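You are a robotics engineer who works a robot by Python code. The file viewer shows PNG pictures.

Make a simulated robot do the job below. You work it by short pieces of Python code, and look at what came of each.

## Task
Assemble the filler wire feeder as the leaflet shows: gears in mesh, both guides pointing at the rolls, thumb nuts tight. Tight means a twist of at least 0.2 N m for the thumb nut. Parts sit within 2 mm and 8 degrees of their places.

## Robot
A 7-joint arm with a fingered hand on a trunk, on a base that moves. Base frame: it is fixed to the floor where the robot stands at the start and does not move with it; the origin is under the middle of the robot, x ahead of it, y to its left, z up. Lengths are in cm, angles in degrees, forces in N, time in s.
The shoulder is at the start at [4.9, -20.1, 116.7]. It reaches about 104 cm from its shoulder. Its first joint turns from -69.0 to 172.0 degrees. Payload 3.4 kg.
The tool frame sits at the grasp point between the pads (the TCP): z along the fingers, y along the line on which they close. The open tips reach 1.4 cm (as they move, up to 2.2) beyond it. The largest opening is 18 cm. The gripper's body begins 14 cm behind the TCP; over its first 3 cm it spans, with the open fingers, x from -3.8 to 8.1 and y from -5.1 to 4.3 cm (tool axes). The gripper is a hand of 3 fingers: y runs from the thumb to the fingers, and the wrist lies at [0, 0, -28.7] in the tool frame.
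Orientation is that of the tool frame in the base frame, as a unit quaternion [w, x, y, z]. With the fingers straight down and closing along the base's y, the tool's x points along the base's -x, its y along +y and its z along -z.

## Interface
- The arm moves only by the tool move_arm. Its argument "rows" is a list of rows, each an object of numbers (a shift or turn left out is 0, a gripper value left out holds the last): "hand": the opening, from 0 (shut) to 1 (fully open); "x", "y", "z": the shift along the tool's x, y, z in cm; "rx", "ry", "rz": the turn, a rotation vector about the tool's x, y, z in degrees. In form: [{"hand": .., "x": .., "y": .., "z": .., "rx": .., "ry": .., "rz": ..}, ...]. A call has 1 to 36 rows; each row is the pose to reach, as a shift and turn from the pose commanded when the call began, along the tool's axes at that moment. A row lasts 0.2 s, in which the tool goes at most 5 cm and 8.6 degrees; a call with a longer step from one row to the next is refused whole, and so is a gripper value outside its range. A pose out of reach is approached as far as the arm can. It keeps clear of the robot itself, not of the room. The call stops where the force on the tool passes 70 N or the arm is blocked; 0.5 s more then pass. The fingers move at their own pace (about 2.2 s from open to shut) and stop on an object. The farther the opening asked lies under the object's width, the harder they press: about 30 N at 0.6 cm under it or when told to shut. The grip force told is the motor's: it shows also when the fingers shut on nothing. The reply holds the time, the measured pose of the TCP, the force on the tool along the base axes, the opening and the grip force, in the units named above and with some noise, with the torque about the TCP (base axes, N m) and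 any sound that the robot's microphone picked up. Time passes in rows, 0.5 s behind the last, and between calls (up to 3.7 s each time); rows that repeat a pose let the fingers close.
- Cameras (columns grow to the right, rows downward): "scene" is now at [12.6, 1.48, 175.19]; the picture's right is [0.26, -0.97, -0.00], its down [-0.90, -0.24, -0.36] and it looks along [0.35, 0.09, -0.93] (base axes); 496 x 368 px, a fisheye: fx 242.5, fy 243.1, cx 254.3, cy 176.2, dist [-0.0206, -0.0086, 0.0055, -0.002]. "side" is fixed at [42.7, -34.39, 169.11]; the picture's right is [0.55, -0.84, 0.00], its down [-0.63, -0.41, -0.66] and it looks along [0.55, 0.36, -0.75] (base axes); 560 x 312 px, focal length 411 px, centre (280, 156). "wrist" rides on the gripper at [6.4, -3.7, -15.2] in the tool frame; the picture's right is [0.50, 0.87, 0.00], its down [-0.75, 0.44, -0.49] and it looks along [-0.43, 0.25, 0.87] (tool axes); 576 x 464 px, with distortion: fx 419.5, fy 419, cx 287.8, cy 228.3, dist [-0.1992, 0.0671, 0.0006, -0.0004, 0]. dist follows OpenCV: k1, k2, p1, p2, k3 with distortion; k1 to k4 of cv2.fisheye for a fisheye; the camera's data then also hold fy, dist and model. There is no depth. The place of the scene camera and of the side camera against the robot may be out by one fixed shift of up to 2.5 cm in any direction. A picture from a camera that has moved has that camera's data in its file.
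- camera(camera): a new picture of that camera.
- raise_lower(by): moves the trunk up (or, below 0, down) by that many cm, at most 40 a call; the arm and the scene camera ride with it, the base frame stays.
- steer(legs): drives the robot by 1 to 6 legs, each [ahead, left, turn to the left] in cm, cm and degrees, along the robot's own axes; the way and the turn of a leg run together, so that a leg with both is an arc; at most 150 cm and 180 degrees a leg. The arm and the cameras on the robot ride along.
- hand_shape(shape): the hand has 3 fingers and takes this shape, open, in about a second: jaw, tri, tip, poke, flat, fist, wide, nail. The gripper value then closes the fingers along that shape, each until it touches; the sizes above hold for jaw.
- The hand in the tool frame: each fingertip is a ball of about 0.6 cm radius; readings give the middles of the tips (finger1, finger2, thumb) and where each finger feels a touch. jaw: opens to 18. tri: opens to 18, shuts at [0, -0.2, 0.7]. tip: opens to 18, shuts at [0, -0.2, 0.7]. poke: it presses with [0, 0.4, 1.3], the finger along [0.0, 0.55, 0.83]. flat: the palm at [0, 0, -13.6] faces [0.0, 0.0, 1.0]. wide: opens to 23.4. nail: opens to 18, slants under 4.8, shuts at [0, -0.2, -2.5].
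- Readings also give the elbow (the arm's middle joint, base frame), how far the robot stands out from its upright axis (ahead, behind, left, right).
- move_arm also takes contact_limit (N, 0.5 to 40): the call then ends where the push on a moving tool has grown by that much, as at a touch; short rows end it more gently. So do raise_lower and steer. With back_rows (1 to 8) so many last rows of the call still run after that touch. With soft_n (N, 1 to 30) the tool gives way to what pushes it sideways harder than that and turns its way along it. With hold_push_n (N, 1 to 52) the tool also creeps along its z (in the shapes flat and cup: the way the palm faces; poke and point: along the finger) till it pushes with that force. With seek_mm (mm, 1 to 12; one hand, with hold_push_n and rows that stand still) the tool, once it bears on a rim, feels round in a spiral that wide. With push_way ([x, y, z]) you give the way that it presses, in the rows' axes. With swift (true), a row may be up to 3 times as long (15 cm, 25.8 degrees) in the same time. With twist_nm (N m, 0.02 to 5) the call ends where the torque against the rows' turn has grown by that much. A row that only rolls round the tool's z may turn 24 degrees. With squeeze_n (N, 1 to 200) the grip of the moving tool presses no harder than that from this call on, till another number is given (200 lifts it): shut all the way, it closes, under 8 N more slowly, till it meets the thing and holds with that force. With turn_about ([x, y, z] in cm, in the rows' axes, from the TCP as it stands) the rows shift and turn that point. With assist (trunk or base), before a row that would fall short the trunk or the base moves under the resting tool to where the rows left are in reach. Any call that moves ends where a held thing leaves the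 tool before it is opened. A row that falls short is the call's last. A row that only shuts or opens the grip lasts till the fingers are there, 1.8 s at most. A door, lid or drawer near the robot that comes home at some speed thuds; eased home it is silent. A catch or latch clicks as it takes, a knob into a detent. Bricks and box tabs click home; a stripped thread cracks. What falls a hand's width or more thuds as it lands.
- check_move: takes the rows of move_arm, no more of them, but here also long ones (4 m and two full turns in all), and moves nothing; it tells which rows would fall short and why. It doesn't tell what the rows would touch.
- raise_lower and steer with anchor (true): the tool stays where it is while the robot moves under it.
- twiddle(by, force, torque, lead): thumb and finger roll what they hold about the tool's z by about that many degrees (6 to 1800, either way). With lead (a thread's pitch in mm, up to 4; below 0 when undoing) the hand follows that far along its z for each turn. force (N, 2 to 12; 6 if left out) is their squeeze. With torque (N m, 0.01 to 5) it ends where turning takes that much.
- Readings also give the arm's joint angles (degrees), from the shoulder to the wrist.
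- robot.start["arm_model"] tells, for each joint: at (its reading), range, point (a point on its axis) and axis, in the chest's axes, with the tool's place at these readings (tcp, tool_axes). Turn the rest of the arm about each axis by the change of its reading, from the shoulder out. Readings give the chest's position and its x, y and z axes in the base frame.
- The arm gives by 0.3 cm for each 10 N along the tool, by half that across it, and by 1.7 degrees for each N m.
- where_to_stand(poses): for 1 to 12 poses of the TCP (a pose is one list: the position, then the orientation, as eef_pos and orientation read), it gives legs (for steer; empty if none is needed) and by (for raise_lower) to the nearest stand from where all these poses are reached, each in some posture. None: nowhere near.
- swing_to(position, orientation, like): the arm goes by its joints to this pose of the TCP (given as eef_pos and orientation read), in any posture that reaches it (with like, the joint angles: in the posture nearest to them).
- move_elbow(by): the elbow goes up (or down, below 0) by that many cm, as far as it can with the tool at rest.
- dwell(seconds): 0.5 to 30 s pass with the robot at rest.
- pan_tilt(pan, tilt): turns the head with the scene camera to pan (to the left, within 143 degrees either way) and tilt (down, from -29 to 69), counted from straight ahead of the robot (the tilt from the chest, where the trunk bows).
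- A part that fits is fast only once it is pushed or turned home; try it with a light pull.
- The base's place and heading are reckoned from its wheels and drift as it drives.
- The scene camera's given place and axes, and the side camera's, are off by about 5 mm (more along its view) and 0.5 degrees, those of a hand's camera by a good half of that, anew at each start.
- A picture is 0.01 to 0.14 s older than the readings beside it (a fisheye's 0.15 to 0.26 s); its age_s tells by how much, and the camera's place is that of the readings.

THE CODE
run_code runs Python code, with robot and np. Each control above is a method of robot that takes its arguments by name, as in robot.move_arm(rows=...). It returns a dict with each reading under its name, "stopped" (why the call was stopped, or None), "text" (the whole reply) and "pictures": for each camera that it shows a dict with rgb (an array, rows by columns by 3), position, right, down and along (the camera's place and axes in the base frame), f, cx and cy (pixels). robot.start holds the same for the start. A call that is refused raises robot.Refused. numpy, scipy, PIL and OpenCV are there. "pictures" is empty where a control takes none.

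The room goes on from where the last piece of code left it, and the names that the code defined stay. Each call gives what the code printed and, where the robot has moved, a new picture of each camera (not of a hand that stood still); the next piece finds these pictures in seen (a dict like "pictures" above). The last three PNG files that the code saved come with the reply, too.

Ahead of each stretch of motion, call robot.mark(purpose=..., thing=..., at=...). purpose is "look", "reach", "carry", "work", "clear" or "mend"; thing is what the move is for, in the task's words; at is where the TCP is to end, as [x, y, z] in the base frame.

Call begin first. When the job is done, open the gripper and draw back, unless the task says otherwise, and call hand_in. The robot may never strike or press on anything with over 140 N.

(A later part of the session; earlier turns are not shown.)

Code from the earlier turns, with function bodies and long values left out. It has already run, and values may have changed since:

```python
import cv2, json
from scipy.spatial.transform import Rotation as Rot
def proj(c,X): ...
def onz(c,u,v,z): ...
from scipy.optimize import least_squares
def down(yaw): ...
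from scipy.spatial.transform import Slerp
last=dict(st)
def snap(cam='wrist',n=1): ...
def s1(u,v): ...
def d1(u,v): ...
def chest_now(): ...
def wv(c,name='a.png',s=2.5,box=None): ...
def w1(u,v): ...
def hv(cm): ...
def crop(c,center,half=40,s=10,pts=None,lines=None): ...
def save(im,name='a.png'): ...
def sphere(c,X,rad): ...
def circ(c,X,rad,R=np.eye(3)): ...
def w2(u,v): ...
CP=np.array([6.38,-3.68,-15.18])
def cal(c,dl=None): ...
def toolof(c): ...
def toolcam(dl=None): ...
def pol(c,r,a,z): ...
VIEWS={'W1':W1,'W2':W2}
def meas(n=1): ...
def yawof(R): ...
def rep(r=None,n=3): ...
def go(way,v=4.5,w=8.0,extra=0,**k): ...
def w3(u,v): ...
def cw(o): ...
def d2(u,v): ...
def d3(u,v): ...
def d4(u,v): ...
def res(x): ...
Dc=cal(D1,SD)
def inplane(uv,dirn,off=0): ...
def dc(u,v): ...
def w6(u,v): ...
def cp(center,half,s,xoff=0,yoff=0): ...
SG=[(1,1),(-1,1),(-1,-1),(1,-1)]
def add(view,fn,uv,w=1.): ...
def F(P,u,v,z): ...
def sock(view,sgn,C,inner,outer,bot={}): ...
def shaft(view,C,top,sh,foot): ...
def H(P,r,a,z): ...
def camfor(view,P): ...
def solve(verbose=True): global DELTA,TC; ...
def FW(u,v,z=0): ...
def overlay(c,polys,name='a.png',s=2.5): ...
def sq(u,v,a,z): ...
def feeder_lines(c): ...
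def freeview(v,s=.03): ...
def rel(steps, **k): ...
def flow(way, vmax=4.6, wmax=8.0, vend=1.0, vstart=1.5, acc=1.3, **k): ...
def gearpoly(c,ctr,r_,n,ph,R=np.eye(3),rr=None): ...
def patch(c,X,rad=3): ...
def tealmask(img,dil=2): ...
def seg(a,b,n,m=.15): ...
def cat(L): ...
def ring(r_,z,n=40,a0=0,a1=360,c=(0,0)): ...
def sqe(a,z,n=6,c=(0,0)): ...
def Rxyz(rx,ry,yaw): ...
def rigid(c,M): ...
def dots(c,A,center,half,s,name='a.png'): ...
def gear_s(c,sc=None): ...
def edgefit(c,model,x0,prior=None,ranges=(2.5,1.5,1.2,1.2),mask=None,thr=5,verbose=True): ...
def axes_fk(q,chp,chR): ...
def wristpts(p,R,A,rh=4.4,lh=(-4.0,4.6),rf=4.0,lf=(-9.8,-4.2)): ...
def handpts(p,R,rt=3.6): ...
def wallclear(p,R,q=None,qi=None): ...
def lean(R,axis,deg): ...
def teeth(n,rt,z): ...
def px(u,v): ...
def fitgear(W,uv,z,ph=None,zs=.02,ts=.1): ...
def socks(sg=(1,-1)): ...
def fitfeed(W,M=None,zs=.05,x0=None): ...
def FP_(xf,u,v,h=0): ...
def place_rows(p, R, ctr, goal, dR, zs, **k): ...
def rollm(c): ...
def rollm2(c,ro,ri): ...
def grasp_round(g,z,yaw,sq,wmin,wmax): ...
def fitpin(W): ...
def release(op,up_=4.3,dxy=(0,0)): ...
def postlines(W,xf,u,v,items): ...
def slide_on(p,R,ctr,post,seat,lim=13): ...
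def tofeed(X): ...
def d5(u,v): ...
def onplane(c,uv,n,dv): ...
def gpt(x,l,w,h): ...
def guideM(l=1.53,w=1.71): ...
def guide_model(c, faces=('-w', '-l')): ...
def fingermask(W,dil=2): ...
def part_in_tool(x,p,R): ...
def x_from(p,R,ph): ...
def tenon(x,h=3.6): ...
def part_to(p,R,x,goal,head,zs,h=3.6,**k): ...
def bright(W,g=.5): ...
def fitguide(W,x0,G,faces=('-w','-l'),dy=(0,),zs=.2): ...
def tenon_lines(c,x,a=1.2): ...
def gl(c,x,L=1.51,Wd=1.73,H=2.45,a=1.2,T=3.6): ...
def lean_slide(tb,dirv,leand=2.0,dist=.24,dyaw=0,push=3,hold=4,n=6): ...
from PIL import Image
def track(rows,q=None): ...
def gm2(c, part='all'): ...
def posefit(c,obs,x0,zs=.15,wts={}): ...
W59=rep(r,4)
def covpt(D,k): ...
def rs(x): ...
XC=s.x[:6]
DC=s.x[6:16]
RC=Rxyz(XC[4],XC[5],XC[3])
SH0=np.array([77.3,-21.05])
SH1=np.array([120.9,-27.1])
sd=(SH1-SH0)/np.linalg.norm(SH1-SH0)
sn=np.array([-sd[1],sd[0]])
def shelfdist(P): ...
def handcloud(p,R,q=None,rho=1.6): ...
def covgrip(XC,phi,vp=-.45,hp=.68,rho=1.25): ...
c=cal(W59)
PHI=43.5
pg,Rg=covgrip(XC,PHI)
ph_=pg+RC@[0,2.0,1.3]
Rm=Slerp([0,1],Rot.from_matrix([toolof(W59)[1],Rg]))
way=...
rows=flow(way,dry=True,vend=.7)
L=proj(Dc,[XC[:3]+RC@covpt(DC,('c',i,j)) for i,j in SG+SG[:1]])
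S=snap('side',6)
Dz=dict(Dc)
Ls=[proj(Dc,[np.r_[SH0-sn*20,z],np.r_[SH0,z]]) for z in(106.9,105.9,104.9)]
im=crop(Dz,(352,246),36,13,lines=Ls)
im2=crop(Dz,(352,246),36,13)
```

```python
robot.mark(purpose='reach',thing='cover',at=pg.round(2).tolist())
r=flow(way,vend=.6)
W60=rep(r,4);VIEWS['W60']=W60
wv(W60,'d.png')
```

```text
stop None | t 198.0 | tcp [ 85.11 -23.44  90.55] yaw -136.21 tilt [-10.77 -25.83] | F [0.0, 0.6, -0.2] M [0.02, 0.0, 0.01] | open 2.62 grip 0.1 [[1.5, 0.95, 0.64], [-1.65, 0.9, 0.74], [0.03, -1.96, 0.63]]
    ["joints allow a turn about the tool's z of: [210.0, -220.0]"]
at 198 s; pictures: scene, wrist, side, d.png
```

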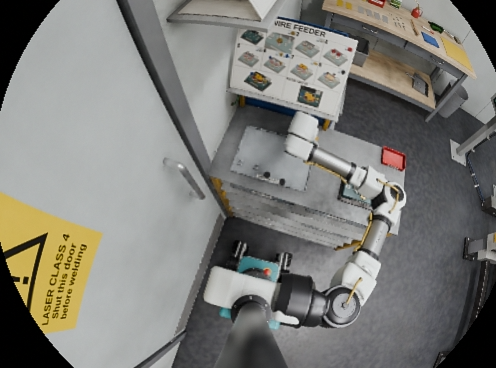

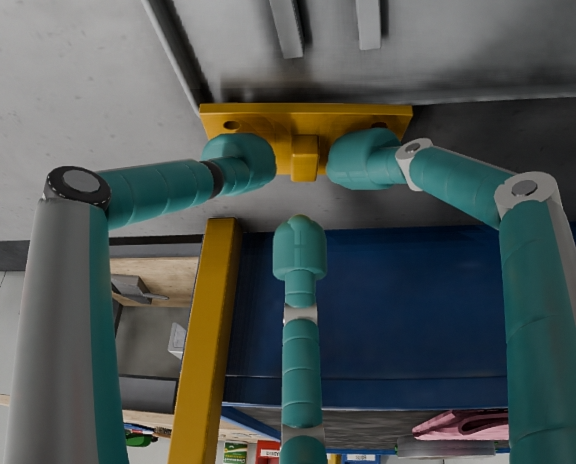

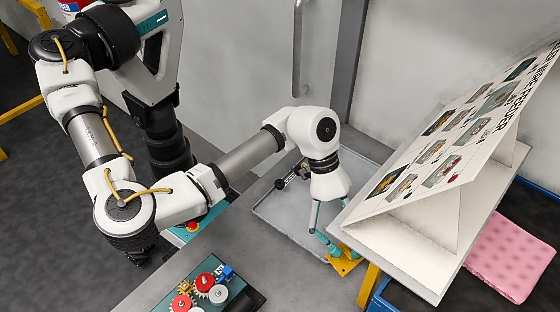

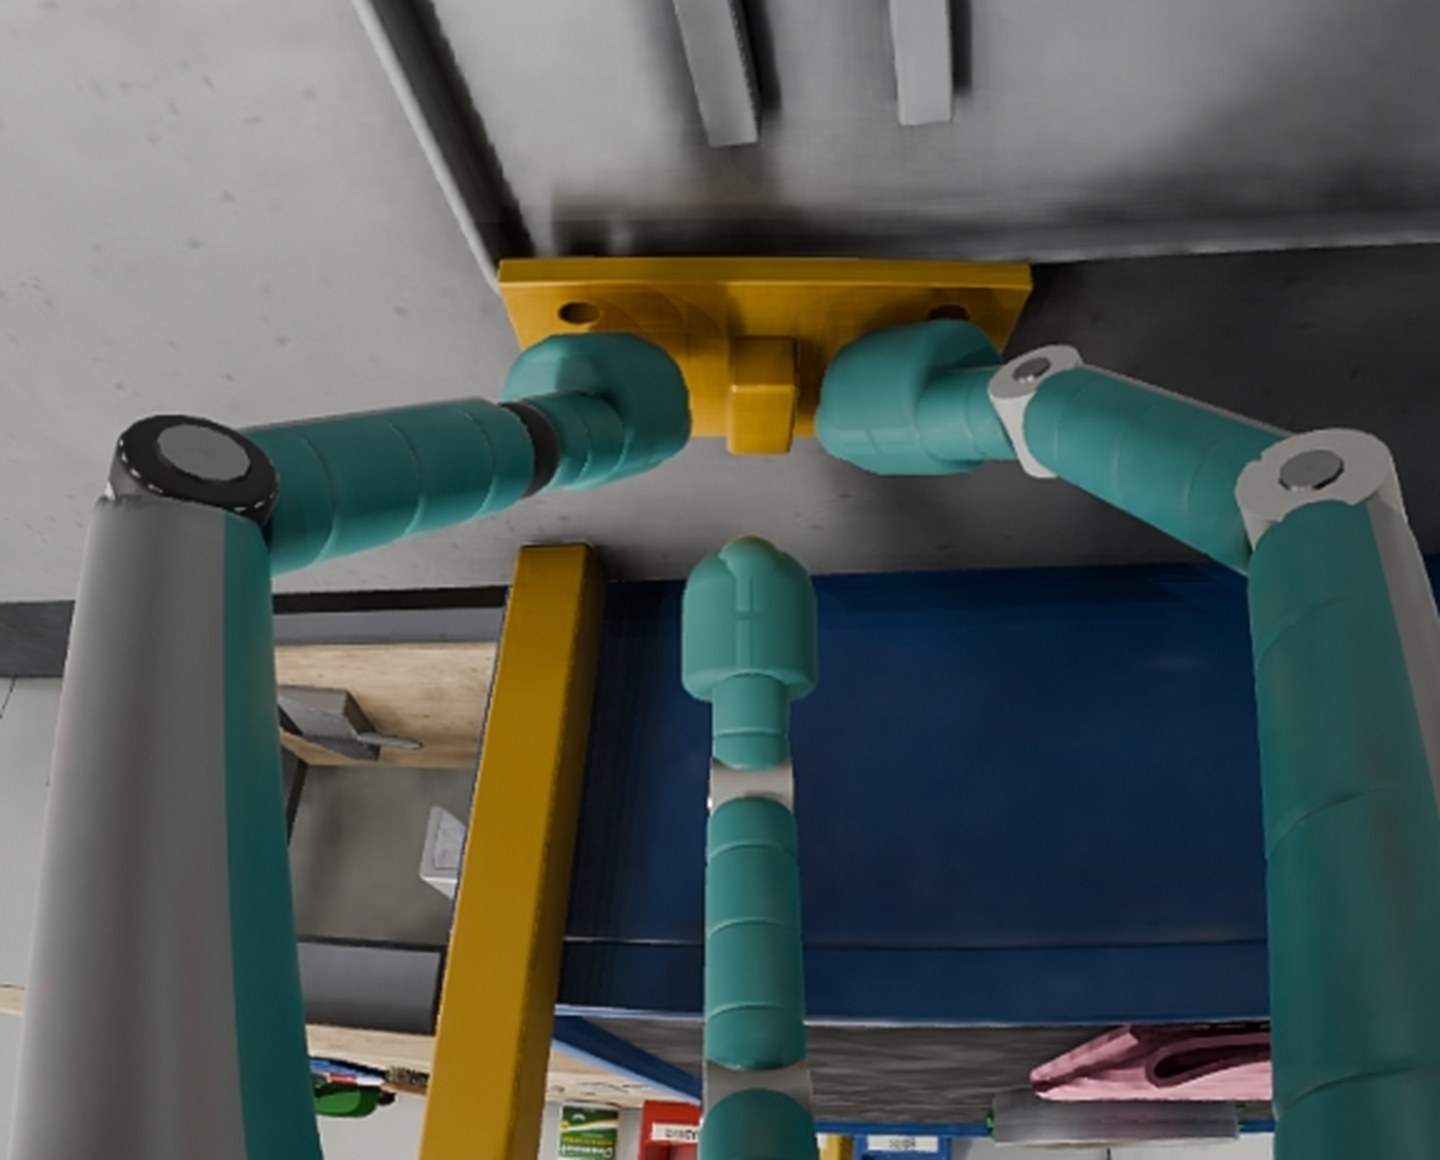

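```python
def covedges(D,cam_local=None,holes=True,hr=.37,handle=True):
    a,b,t,hw,hl,hh,hu,hv_,ou,ov=D;E=[]
    V_=[(i*a,j*b,0) for i,j in SG];E+=[seg(V_[k],V_[(k+1)%4],26,.04) for k in range(4)]
    cl=cam_local
    if cl[1]>b+1: E.append(seg((-a,b,-t),(a,b,-t),26,.04))
    if cl[1]<-b-1: E.append(seg((-a,-b,-t),(a,-b,-t),26,.04))
    if cl[0]>a+1: E.append(seg((a,-b,-t),(a,b,-t),20,.04))
    if cl[0]<-a-1: E.append(seg((-a,-b,-t),(-a,b,-t),20,.04))
    if handle:
        V_=[(i*hw,j*hl,hh) for i,j in SG];E+=[seg(V_[k],V_[(k+1)%4],8) for k in range(4)]
    if holes: E+=[ring(hr,0,14,c=(i*hu,j*hv_)) for i,j in SG]
    return cat(E)
def fitcov(W,x0,prior=[1,1,1,10,10,10],ranges=(4,2.5,1.5,1.2),**k):
    c=cal(W);cl=Rxyz(x0[4],x0[5],x0[3]).T@(c['position']-x0[:3]);M=covedges(DC,cl,**k)
    x=edgefit(bright(W,.7),rigid(c,M),x0,prior=prior,ranges=ranges,mask=fingermask(W),thr=4)
    fitcov.pts=rigid(c,M)(x)[0];return x
x=fitcov(W60,XC,prior=[1,1,1,3,1,1]);print(XC)
c=cal(W60);im=crop(bright(c,.7),(305,145),115,7,pts=fitcov.pts)[350:1250]
save(im,'b.png')
p,R=toolof(W60);RC2=Rxyz(x[4],x[5],x[3])
for t_ in last['fingertips']: print(RC2.T@(p+R@np.array(t_)-x[:3]))
print(covgrip(x,PHI)[0],pg)
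```

```text
fit [84.938, -24.065, 87.468, -16.148, 13.861, -2.163] n 125 / 218 med 0.24
[ 84.82 -23.97  87.33 -17.23  14.57  -1.54]
[1.45 1.49 1.78]
[-0.18 -0.51  3.57]
[-1.8   1.71  1.72]
[ 84.76 -24.85  88.92] [ 84.65 -24.78  88.78]
at 198 s; pictures: b.png
```

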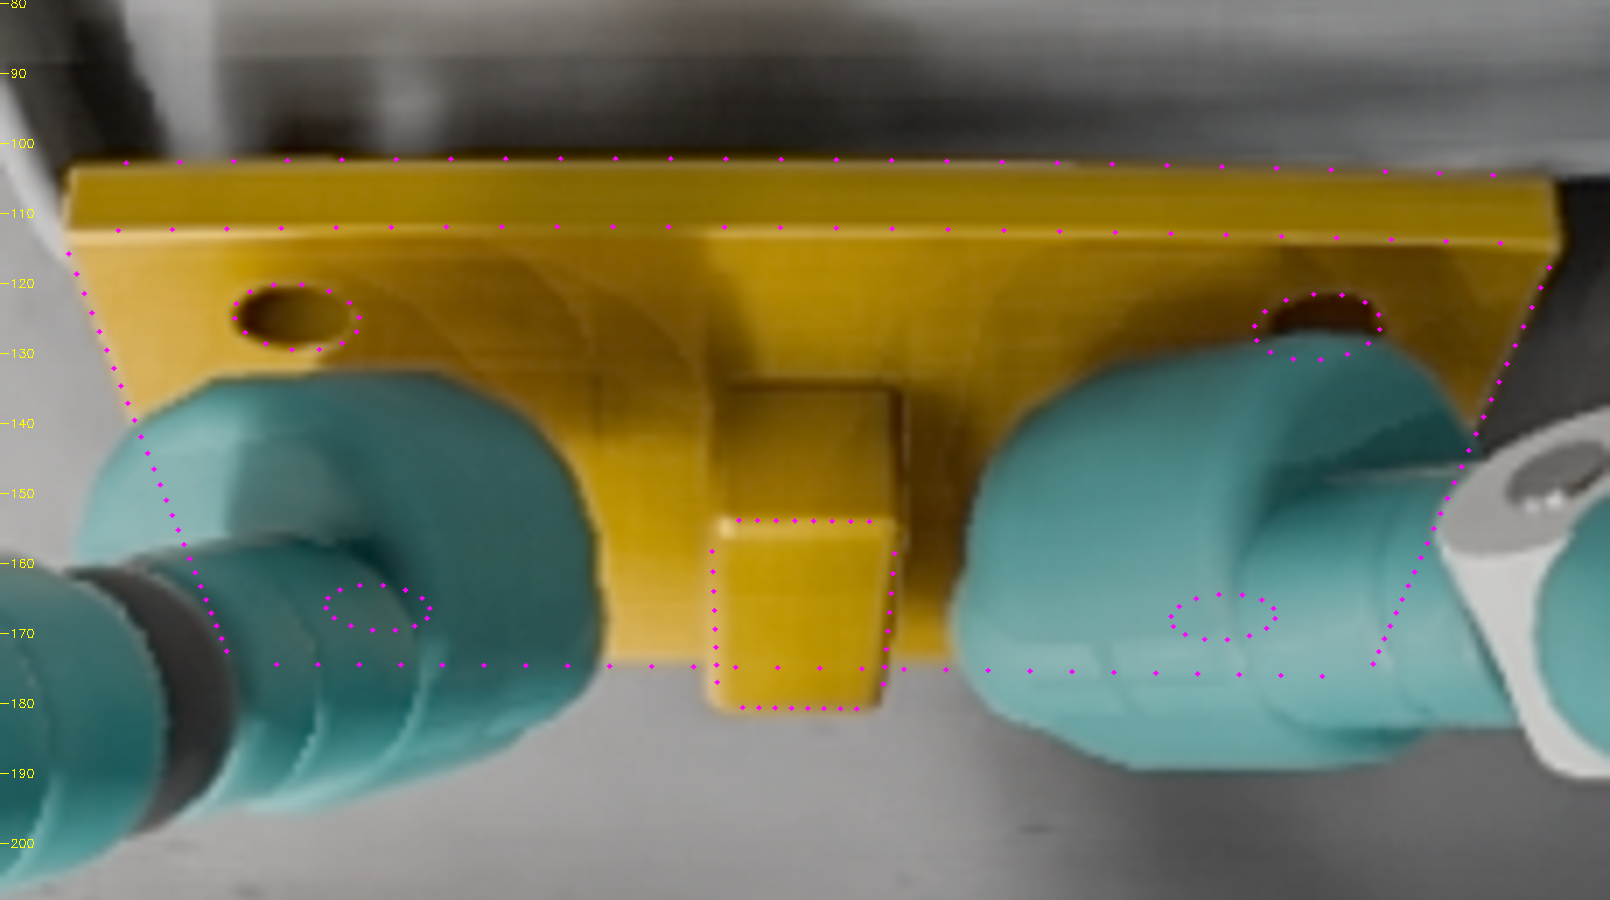

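```python
XC2=x.copy()
pg,Rg=covgrip(XC2,PHI+.3,hp=.62)
print(shelfdist(handcloud(pg,Rg)).min())
r=go([(pg+RC2@[0,.5,.6],Rg,hv(2.15),.6),(pg,Rg,hv(2.15),.2)],contact_limit=2.5)
W=rep(r,3)
x=fitcov(W,XC2,prior=[1,1,1,1,1,1]);p,R=toolof(W);RC2=Rxyz(x[4],x[5],x[3])
for t_ in last['fingertips']: print(RC2.T@(p+R@np.array(t_)-x[:3]))
save(crop(bright(cal(W),.7),(305,170),125,6,pts=fitcov.pts)[300:1200],'b.png')
```

```text
1.6104199884842962
stop stopped in row 7: the force on the tool changed by as much as was asked; the commanded pose now lies on the row's line, as far along as the tool got | t 200.0 | tcp [ 84.61 -24.66  89.15] yaw -135.49 tilt [ -9.45 -27.2 ] | F [-0.6, -0.2, 1.0] M [0.01, 0.02, 0.04] | open 2.07 grip 0.1 [[1.33, 0.85, 0.61], [-1.48, 0.85, 0.8], [0.0, -1.64, 0.65]]
    ['touch: [-, -, [0.43, -1.81, 1.37]]', "joints allow a turn about the tool's z of: [210.0, -220.0]", "stopped in row 7: the force on the tool changed by as much as was asked; the commanded pose now lies on the row's line, as far along as the tool got"]
fit [84.806, -24.042, 87.425, -16.031, 13.643, -1.965] n 148 / 218 med 0.20
[ 1.33 -0.13  0.89]
[-0.08 -2.01  2.43]
[-1.49 -0.08  0.79]
at 200 s; pictures: scene, wrist, side, b.png
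```

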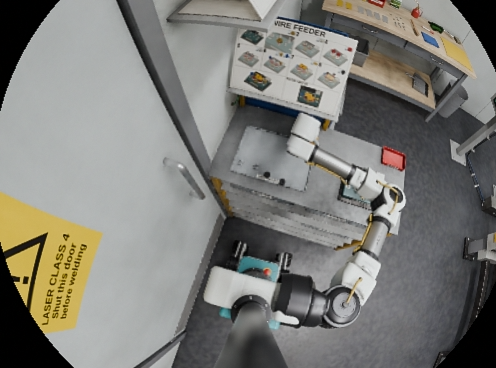

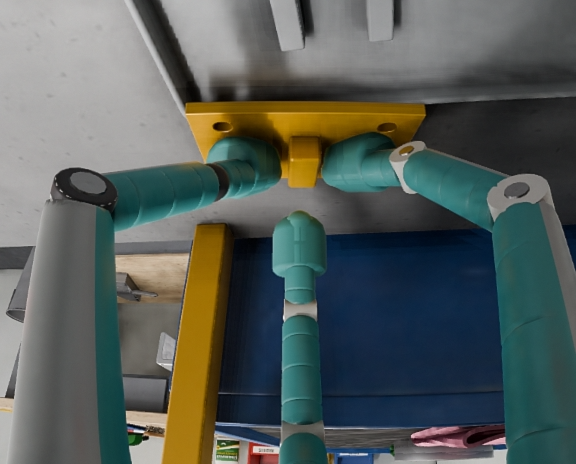

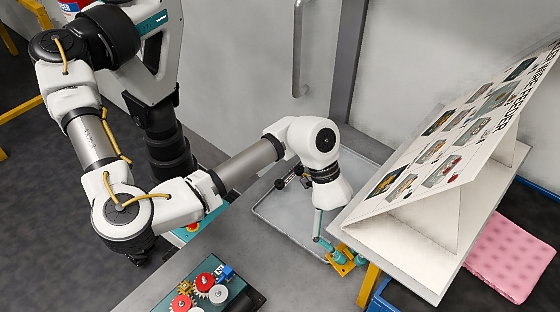

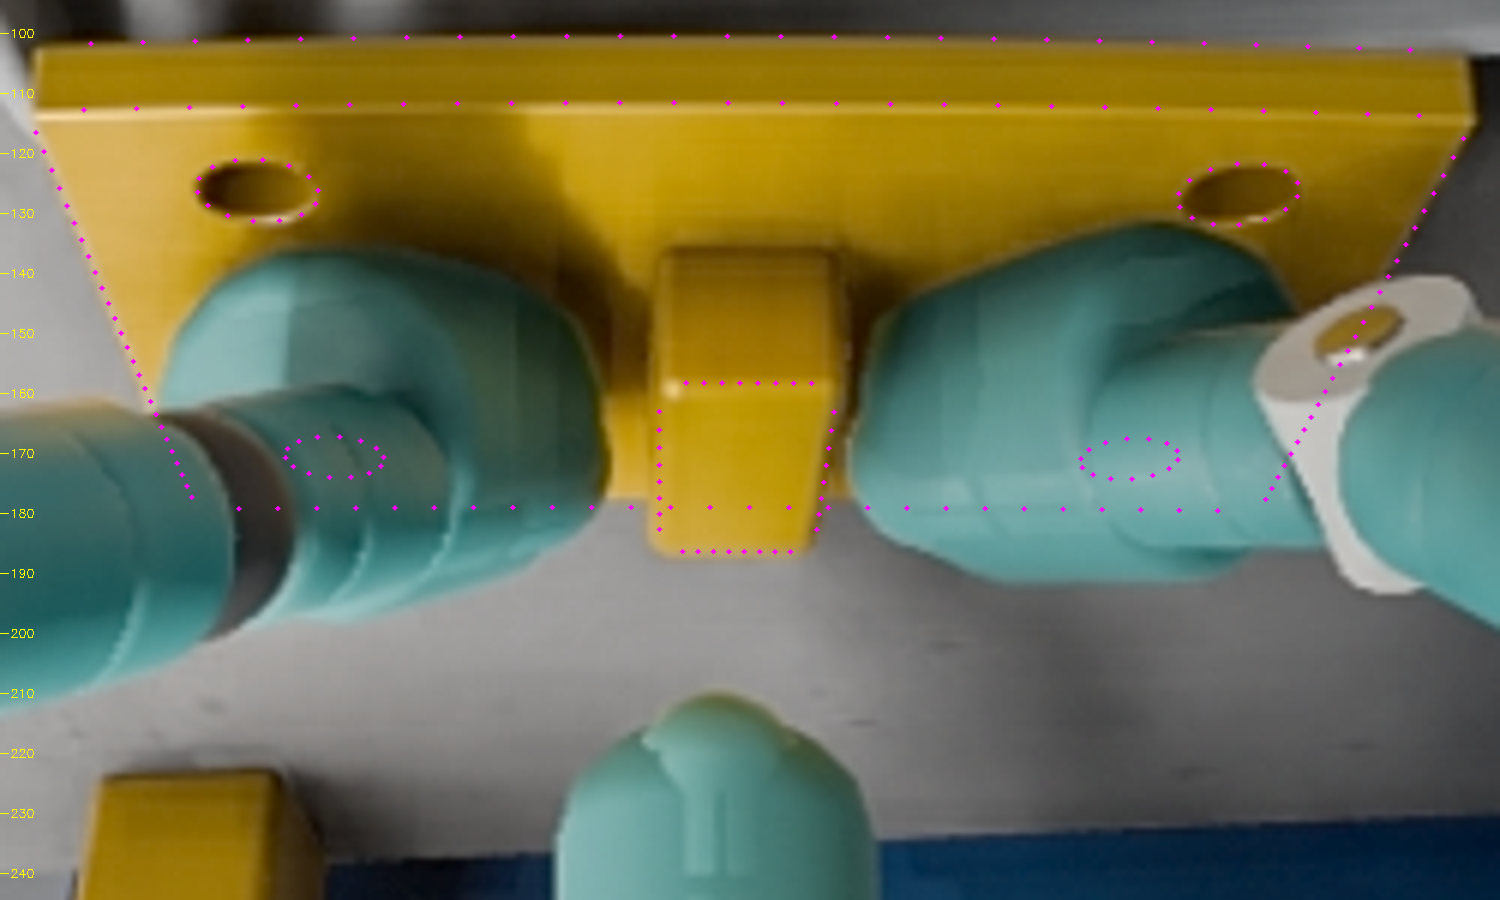

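```python
dd=RC2@np.array([.07,-.17,-.15])
r=rel([(dd[0]*.5,dd[1]*.5,dd[2]*.3,0,hv(1.05),1),(dd[0],dd[1],dd[2],0,hv(1.05),1)],extra=1,squeeze_n=8)
W=rep(r,3)
x=fitcov(W,x,prior=[1,1,1,3,3,3]);p,R=toolof(W);RC2=Rxyz(x[4],x[5],x[3])
for t_ in last['fingertips']: print(RC2.T@(p+R@np.array(t_)-x[:3]))
print(last['text'].split('touch')[1][:90])
save(crop(bright(cal(W),.7),(305,170),125,6,pts=fitcov.pts)[300:1200],'b.png')
```

```text
stop None | t 201.1 | tcp [ 84.75 -24.8   89.08] yaw -135.55 tilt [ -9.51 -27.16] | F [-1.0, 0.5, 1.6] M [-0.03, -0.01, 0.0] | open 1.27 grip 5.8 [[0.9, 0.78, 0.72], [-0.47, 0.27, 0.37], [-0.01, -1.17, 0.64]]
    ['touch: [[0.66, 0.32, 0.73], [-0.09, 0.4, 1.22], [0.2, -0.75, 0.58]]', "joints allow a turn about the tool's z of: [210.0, -220.0]"]
fit [84.767, -24.186, 87.372, -16.318, 10.093, -4.904] n 86 / 218 med 0.25
[ 1.29 -0.44  0.91]
[ 0.22 -0.91  1.86]
[-0.86 -0.24  0.99]
: [[0.66, 0.32, 0.73], [-0.09, 0.4, 1.22], [0.2, -0.75, 0.58]]
joint angles: [78.4, 27.6,
at 201 s; pictures: scene, wrist, side, b.png
```

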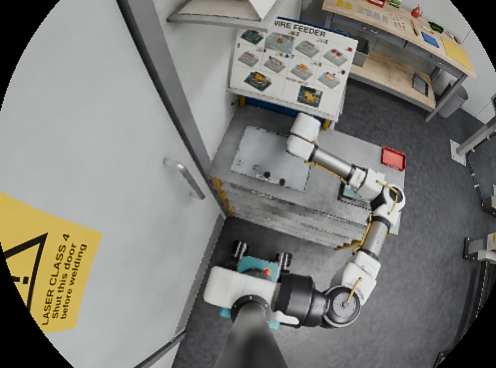

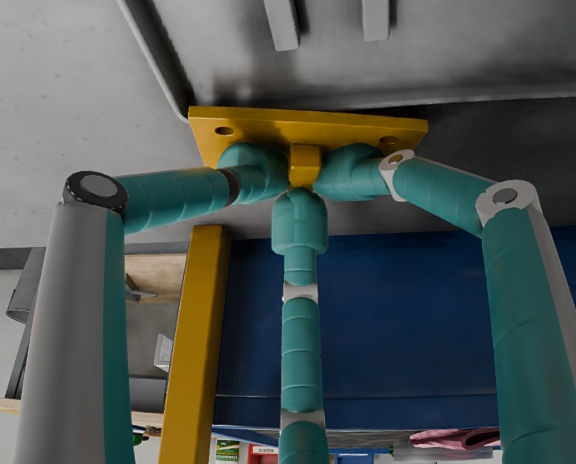

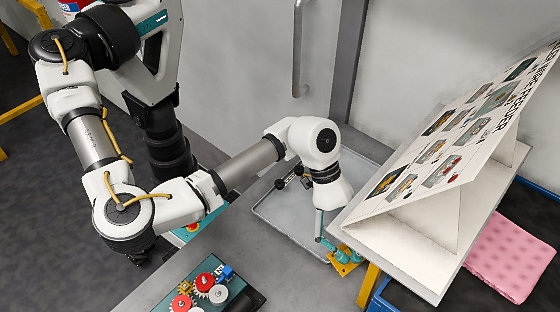

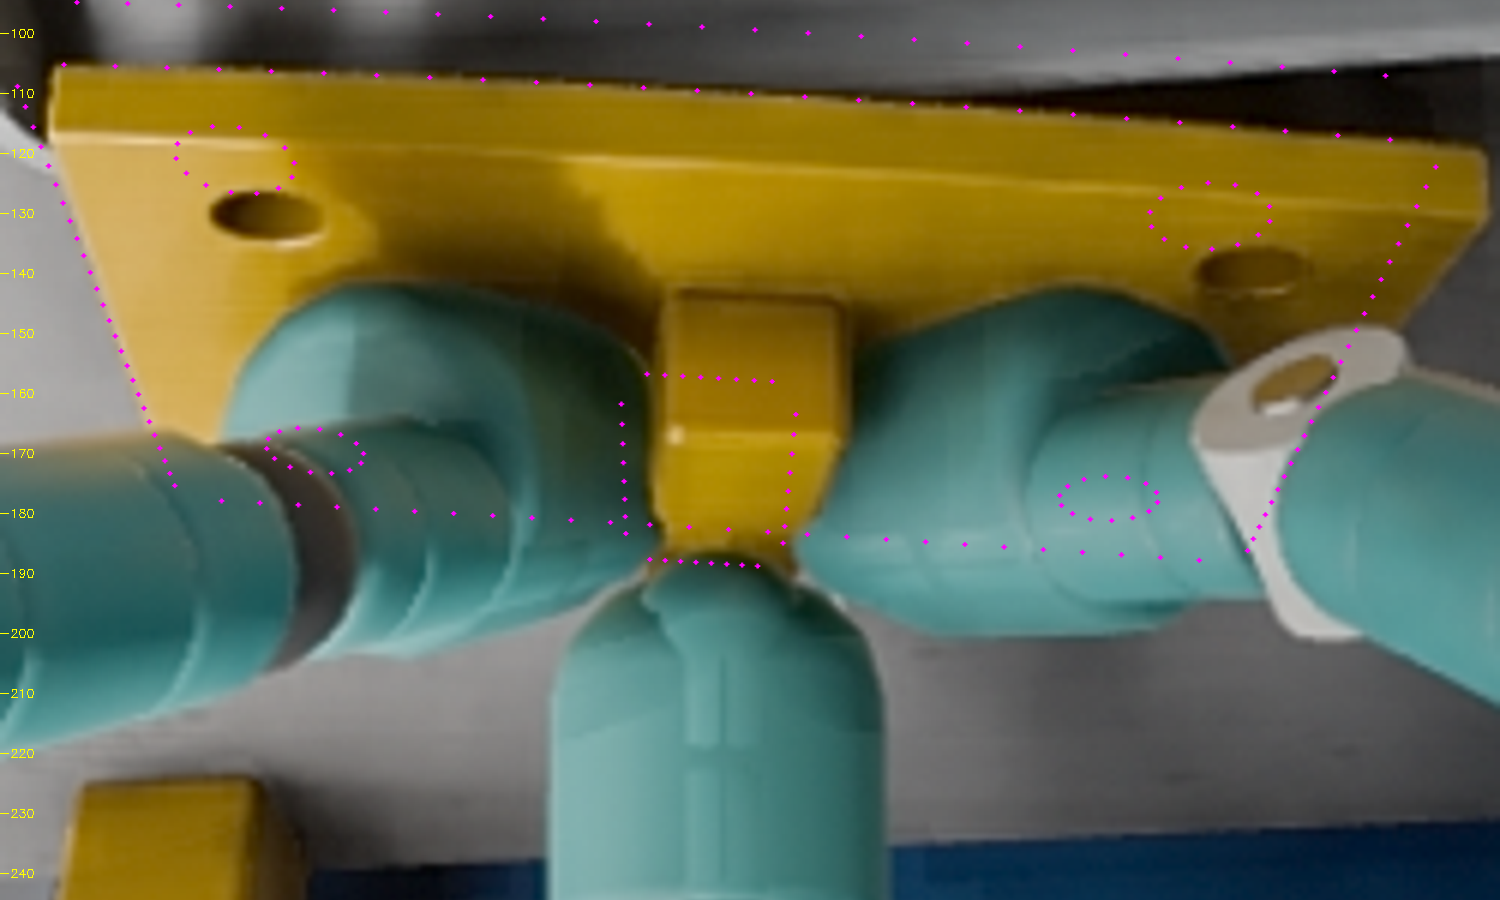

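```python
W61=W;VIEWS['W61']=W
def covpose(c,obs,x0):
    def rs(x):
        R=Rxyz(x[4],x[5],x[3]);return np.concatenate([proj(c,x[:3]+R@covpt(DC,k))[0]-uv for k,uv in obs.items()])
    s=least_squares(rs,x0);print('cov',s.x.round(2).tolist(),'rms %.2f'%np.sqrt(np.mean(s.fun**2)));return s.x
f=cp((305,170),125,6,0,-300);c=cal(W61)
o={('c',-1,1):f(50,138),('b',-1,1):f(55,65),('c',1,1):f(1490,218),('b',1,1):f(1485,153),('h',-1,1):f(267,216),('h',1,1):f(1252,271),('t',-1,1):f(660,435),('t',1,1):f(850,438),('f',-1,1):f(665,288),('f',1,1):f(848,297)}
x=covpose(c,o,XC2);x=fitcov(W61,x,prior=[1,1,1,3,3,3],ranges=(2,1.5,1.2))
p,R=toolof(W61);RC2=Rxyz(x[4],x[5],x[3])
for t_ in last['fingertips']: print('tip',RC2.T@(p+R@np.array(t_)-x[:3]))
for t_ in [[0.66,0.32,0.73],[-0.09,0.4,1.22],[0.2,-0.75,0.58]]: print('touch',RC2.T@(p+R@np.array(t_)-x[:3]))
for k in [('b',i,j) for i,j in SG]: print(k,x[:3]+RC2@covpt(DC,k))
print('rel angle',np.degrees(np.arccos(-R[:,2]@RC2[:,2])))
print(last['text'])
save(crop(bright(cal(W),.7),(305,170),125,6,pts=fitcov.pts)[300:1200],'b.png')
```

```text
cov [84.9, -24.33, 87.57, -19.76, 15.36, -4.1] rms 0.62
fit [84.903, -24.275, 87.515, -19.8, 16.722, -4.627] n 124 / 218 med 0.22
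tip [ 1.12 -0.26  0.85]
tip [ 0.04 -0.7   1.8 ]
tip [-1.04 -0.2   0.83]
touch [ 0.6  -0.29  0.84]
touch [ 0.34 -1.13  1.02]
touch [-0.57 -0.15  0.87]
('b', 1, 1) [ 89.84 -22.96  87.85]
('b', -1, 1) [ 81.93 -20.14  88.03]
('b', -1, -1) [ 80.04 -25.33  86.31]
('b', 1, -1) [ 87.95 -28.15  86.13]
rel angle 47.475051295969266
time_s: 201.1
eef_pos: [84.75, -24.82, 88.95]
orientation: [0.194, 0.895, 0.365, -0.171]
contact_force: [-1.0, 0.5, 1.6]
moment: [-0.03, -0.01, 0.0]
opening: 1.27
finger_force: 5.8
shape: jaw
fingertips: [[0.9, 0.78, 0.72], [-0.47, 0.27, 0.37], [-0.01, -1.17, 0.64]]
touch: [[0.66, 0.32, 0.73], [-0.09, 0.4, 1.22], [0.2, -0.75, 0.58]]
joint angles: [78.4, 27.6, -84.7, 104.7, 46.0, -92.3, 26.9]
elbow: [59.0, 8.06, 110.52]
joints allow a turn about the tool's z of: [210.0, -220.0]
trunk travel left (down, up): [-30.5, 23.8]
robot x, y, heading: [96.24, 44.11, -93.6]
stands out: [72.4, 28.4, 27.0, 42.0]
chest position: [95.7, 41.78, 119.75]
chest axes: [[-0.0667, -0.9952, -0.0714], [0.9977, -0.0671, 0.0031], [-0.0079, -0.0711, 0.9974]]
head pan, tilt: [14.9, 68.8]
stops so far: 1
at 201 s; pictures: b.png
```

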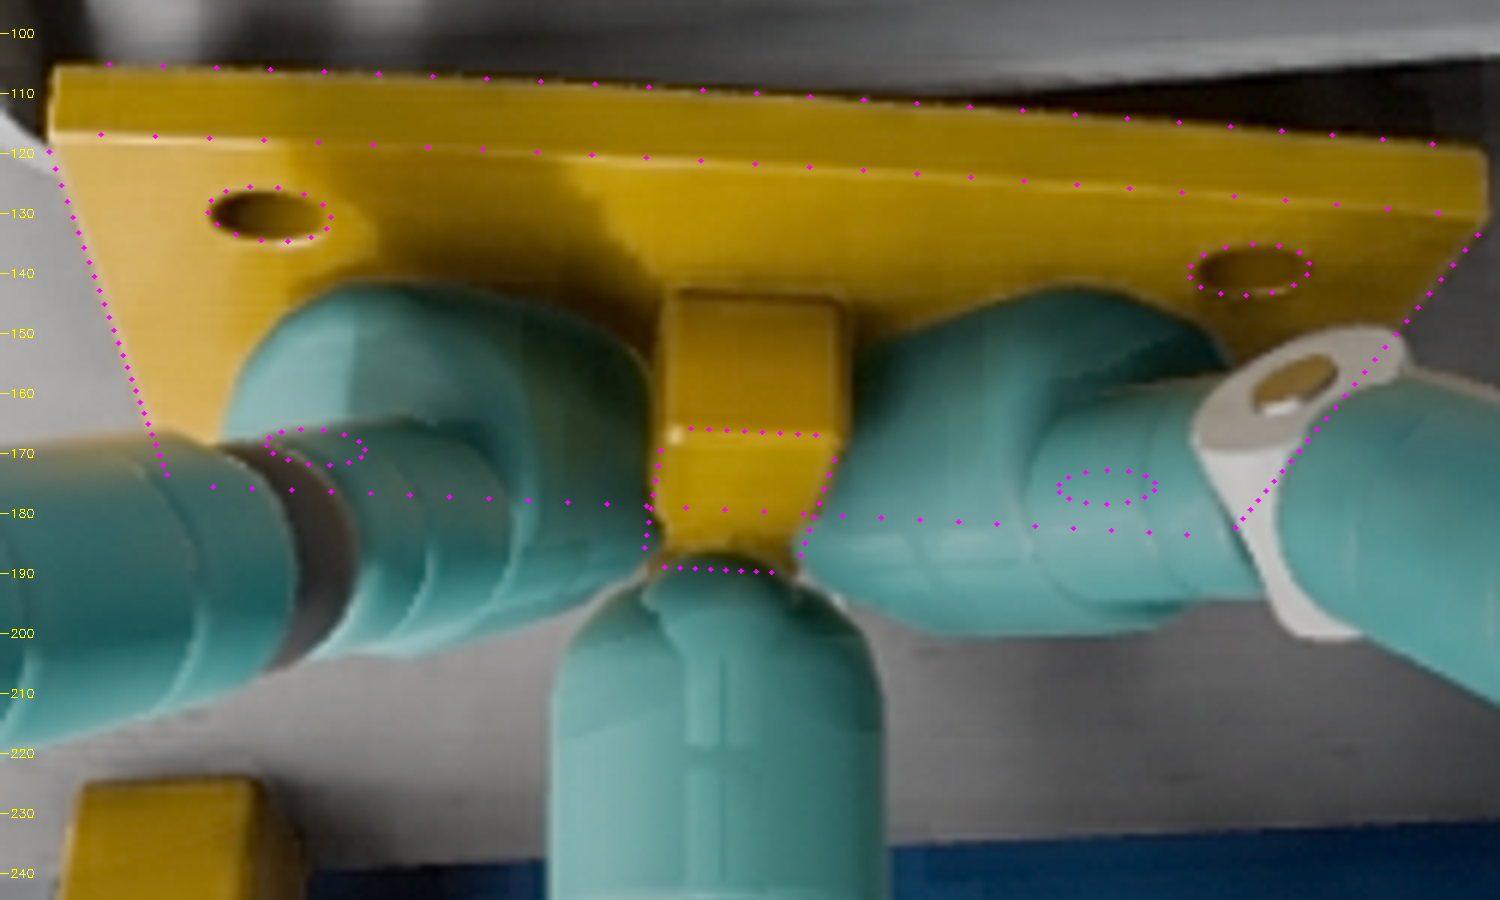

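```python
XC3=x.copy();p,R=toolof(W61);phc=part_in_tool(XC3,p,R)
def toolfor(xc,ph):
    Rg=Rxyz(xc[4],xc[5],xc[3]);R=Rg@ph[1].T;return np.array(xc[:3])-R@ph[0],R
xs=[XC3+[-1.0,.2,.5,0,0,0],XC3+[-8.3,1.5,.5,3,-3,2],np.array([74.0,-16.8,86.12+.46+.35,-9,2,0])]
way=[(*toolfor(a,phc),None) for a in xs]
rows=flow(way,dry=True,vmax=2.2,wmax=4,vstart=.5,vend=.5);print(len(rows),robot.check_move(rows=rows)['text'])
for p_,R_,q_,e_ in track(rows):
    xc=x_from(p_,R_,phc);Rc_=Rxyz(xc[4],xc[5],xc[3]);B=np.array([xc[:3]+Rc_@covpt(DC,('b',i,j)) for i,j in SG])
    print(p_.round(1),q_.round(0),'%.2f'%e_,'shelf %.1f'%shelfdist(handcloud(p_,R_,q_)).min(),'hand low %.1f'%handcloud(p_,R_,q_)[:,2].min(),'cov low %.2f'%B[:,2].min(),'right corners',B[0].round(1),B[3].round(1))
pv,Rv=covgrip(np.array([74,-16.8,86.58,-9,0,0]),0);print(pv,shelfdist(handcloud(pv,Rv)).min())
```

```text
10 every row is in reach
fingertips at the last pose, as now bent (base frame): [[74.9, -17.2, 87.5], [73.8, -17.5, 88.4], [73.0, -16.9, 87.6]]
[ 84.1 -24.7  89.5] [ 83.  29. -89. 105.  49. -89.  29.] 0.00 shelf 1.4 hand low 94.2 cov low 86.54 right corners [ 89.2 -22.8  88.3] [ 87.3 -28.   86.5]
[ 82.7 -24.4  89.6] [ 85.  31. -93. 107.  50. -87.  30.] 0.00 shelf 1.6 hand low 94.3 cov low 86.65 right corners [ 87.7 -22.5  88.3] [ 85.9 -27.8  86.7]
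[ 80.7 -24.2  89.6] [ 87.  35. -95. 109.  50. -84.  29.] 0.00 shelf 1.8 hand low 94.2 cov low 86.69 right corners [ 85.7 -22.2  88.3] [ 83.9 -27.5  86.7]
[ 78.5 -23.8  89.6] [ 87.  38. -96. 111.  49. -82.  28.] 0.00 shelf 2.0 hand low 94.1 cov low 86.73 right corners [ 83.5 -21.9  88.2] [ 81.8 -27.2  86.7]
[ 76.5 -23.2  89.6] [ 87.  41. -97. 114.  47. -81.  27.] 0.00 shelf 2.6 hand low 93.9 cov low 86.78 right corners [ 81.4 -21.2  88.2] [ 79.8 -26.5  86.8]
[ 75.5 -22.2  89.5] [ 85.  45. -98. 118.  41. -79.  28.] 0.00 shelf 4.0 hand low 93.4 cov low 86.83 right corners [ 80.4 -20.   87.9] [ 78.9 -25.5  86.8]
[ 74.7 -20.5  89.2] [ 82.  49. -98. 123.  34. -78.  28.] 0.00 shelf 6.0 hand low 92.7 cov low 86.72 right corners [ 79.5 -18.3  87.5] [ 78.2 -23.9  86.7]
[ 74.2 -18.8  88.9] [ 79.  52. -98. 127.  27. -78.  28.] 0.00 shelf 7.6 hand low 92.1 cov low 86.56 right corners [ 78.9 -16.6  87. ] [ 77.9 -22.2  86.6]
[ 74.1 -17.6  88.7] [ 76.  54. -97. 129.  23. -77.  28.] 0.00 shelf 8.5 hand low 91.4 cov low 86.43 right corners [ 78.7 -15.3  86.7] [ 77.7 -21.   86.4]
[ 74.  -16.9  88.6] [ 74.  55. -96. 130.  20. -77.  28.] 0.00 shelf 9.1 hand low 90.9 cov low 86.35 right corners [ 78.6 -14.6  86.6] [ 77.7 -20.3  86.4]
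[ 73.83 -17.86  87.94] 0.4186960132685272
at 201 s; pictures: scene, wrist, side
```

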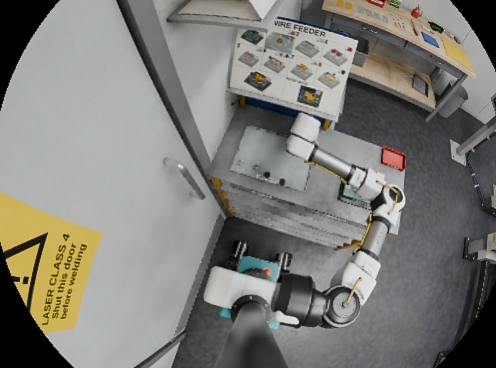

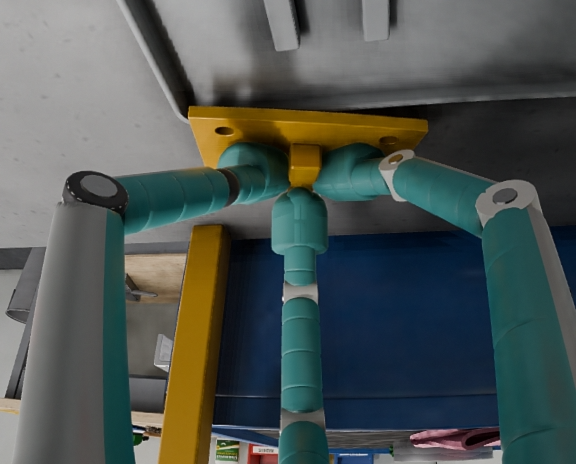

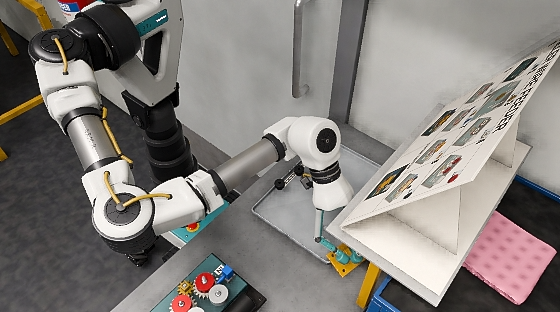

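```python
xs=[XC3+[-1.0,.2,.5,0,0,0],XC3+[-8.5,1.6,.5,3,-3,2],np.array([74.2,-15.0,86.12+.46+.5,-9,3,0])]
way=[(*toolfor(a,phc),None) for a in xs]
robot.mark(purpose='carry',thing='cover',at=way[-1][0].round(2).tolist())
r=flow(way,vmax=2.2,wmax=4,vstart=.5,vend=.5)
W62=rep(r,3);VIEWS['W62']=W62;print(r['elbow'])
p,R=toolof(W62);x=x_from(p,R,phc);print(x)
x=fitcov(W62,x,prior=[1,1,1,5,5,5],ranges=(4,2.5,1.5,1.2))
save(crop(bright(cal(W62),.7),(305,170),125,6,pts=fitcov.pts)[200:1200],'b.png')
```

```text
stop None | t 203.7 | tcp [ 74.1  -14.98  88.56] yaw -125.02 tilt [ -5.16 -39.79] | F [0.4, 0.6, -0.5] M [0.02, 0.01, 0.0] | open 1.18 grip 6.3 [[0.96, 0.5, 0.69], [-0.18, 0.12, 0.45], [-0.03, -1.17, 0.7]]
    ['touch: [[0.77, 0.2, 0.78], [0.02, 0.0, 0.96], [0.23, -0.82, 0.69]]', "joints allow a turn about the tool's z of: [240.0, -230.0]"]
[44.75, 21.67, 109.0]
[ 74.11 -14.84  86.91  -8.99   3.02  -0.26]
fit [74.046, -14.684, 86.98, -5.911, 2.084, -0.204] n 88 / 218 med 0.22
at 204 s; pictures: scene, wrist, side, b.png
```

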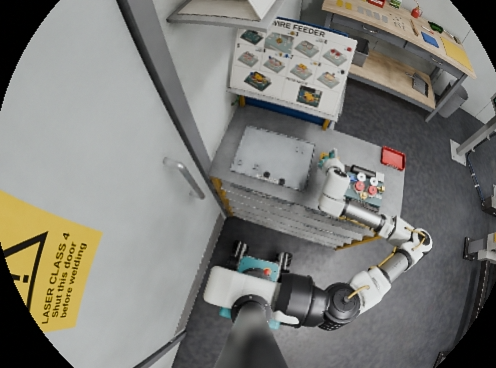

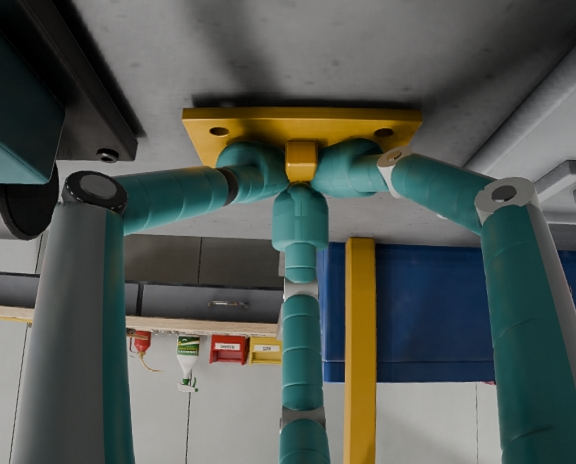

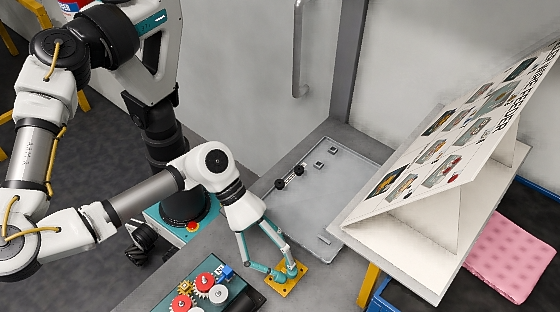

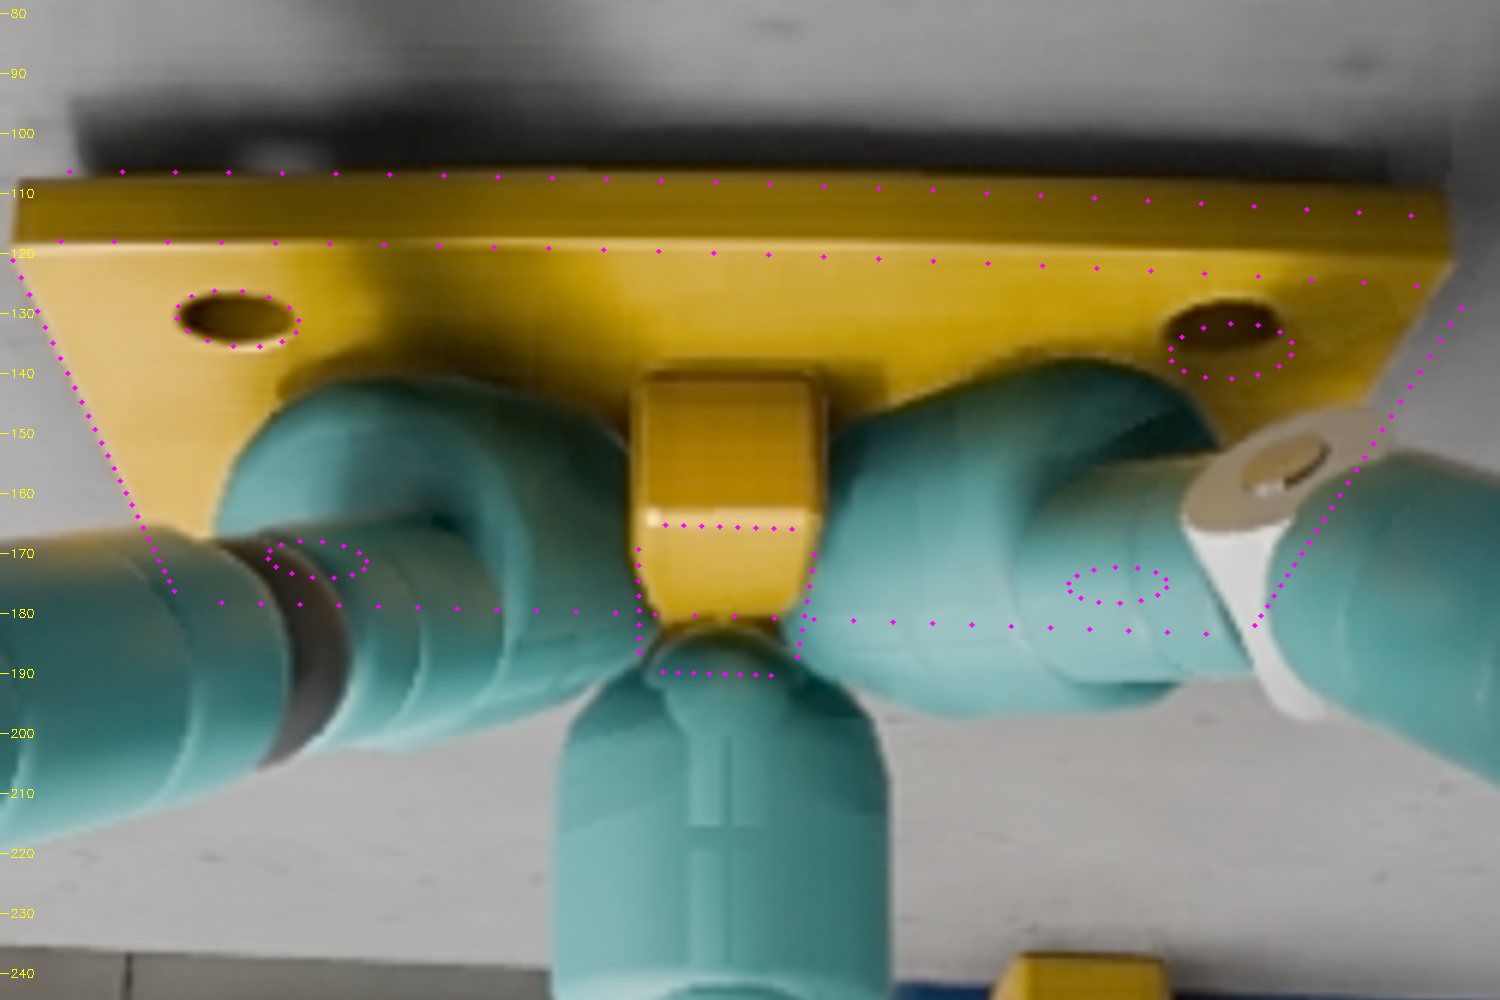

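```python
f=cp((305,170),125,6,0,-200);c=cal(W62)
o={('c',-1,1):f(12,250),('b',-1,1):f(20,180),('c',1,1):f(1455,255),('b',1,1):f(1447,188),('h',-1,1):f(236,318),('h',1,1):f(1222,326),('t',-1,1):f(635,515),('t',1,1):f(825,515),('f',-1,1):f(638,370),('f',1,1):f(822,372)}
x=covpose(c,o,x);x=fitcov(W62,x,prior=[1,1,1,3,3,3],ranges=(2,1.5,1.2))
r=rel([(0,0,-.75,0,None,.2)],contact_limit=2.2)
W=rep(r,2);x=fitcov(W,x-[0,0,toolof(W62)[0][2]-toolof(W)[0][2],0,0,0],prior=[1,1,1,3,3,3],ranges=(3,2,1.5,1.2))
save(crop(bright(cal(W),.7),(305,170),125,6,pts=fitcov.pts)[200:1200],'b.png')
assert x[2]<86.85
XC4=np.array([x[0],x[1],86.6,x[3],0,0]);p,R=toolof(W)
pv,Rv=covgrip(XC4,0,vp=0,hp=.7,rho=1.2);print(pv,shelfdist(handcloud(pv,Rv)).min())
robot.mark(purpose='reach',thing='cover',at=pv.round(2).tolist())
Rm=Slerp([0,1],Rot.from_matrix([R,Rv]))
way=[(p+[0,0,.1],R,hv(2.6),1),(p+[0,-.05,.5],Rm(.04).as_matrix(),hv(2.6),1),(pv+[0,0,.9],Rv,hv(2.6),1)]
r=go(way,w=7)
W63=rep(r,3);VIEWS['W63']=W63
x=fitcov(W63,XC4,prior=[1,1,.3,5,1,1]);p,R=toolof(W63);RC2=Rxyz(x[4],x[5],x[3])
for t_ in last['fingertips']: print('tip',RC2.T@(p+R@np.array(t_)-x[:3]))
save(crop(bright(cal(W63),.7),(302,175),125,6,pts=fitcov.pts)[100:1300],'c.png')
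```

```text
cov [74.05, -14.88, 86.86, -4.39, 0.57, 0.85] rms 0.54
fit [73.979, -14.893, 86.783, -5.78, 1.832, 1.337] n 127 / 218 med 0.17
stop stopped in row 4: the force on the tool changed by as much as was asked; the commanded pose now lies on the row's line, as far along as the tool got | t 205.0 | tcp [ 74.22 -15.21  88.27] yaw -125.12 tilt [ -5.2  -39.86] | F [0.6, 0.6, 0.3] M [-0.02, -0.01, 0.01] | open 1.21 grip 7.5 [[0.99, 0.64, 0.74], [-0.25, 0.19, 0.34], [0.01, -1.14, 0.65]]
    ['touch: [[0.8, 0.35, 0.77], [0.02, 0.33, 1.11], [0.28, -0.75, 0.71]]', "joints allow a turn about the tool's z of: [240.0, -230.0]", "stopped in row 4: the force on the tool changed by as much as was asked; the commanded pose now lies on the row's line, as far along as the tool got"]
fit [74.018, -15.278, 86.443, -9.035, -0.524, 1.745] n 104 / 218 med 0.19
[ 73.92 -15.87  87.98] 1.8350436312825915
stop None | t 208.2 | tcp [ 73.88 -15.81  88.93] yaw -129.05 tilt [-0.13 -0.11] | F [0.6, -0.7, 1.6] M [-0.03, -0.02, 0.01] | open 2.39 grip 0.0 [[1.7, 0.92, 0.77], [-1.65, 0.9, 0.69], [0.01, -1.88, 0.74]]
    ["joints allow a turn about the tool's z of: [170.0, -170.0]"]
fit [74.028, -15.136, 86.898, -10.146, -0.378, 0.47] n 68 / 218 med 0.40
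tip [1.59 0.34 1.27]
tip [-0.04 -2.58  1.32]
tip [-1.67  0.21  1.28]
at 208 s; pictures: scene, wrist, side, b.png, c.png
```

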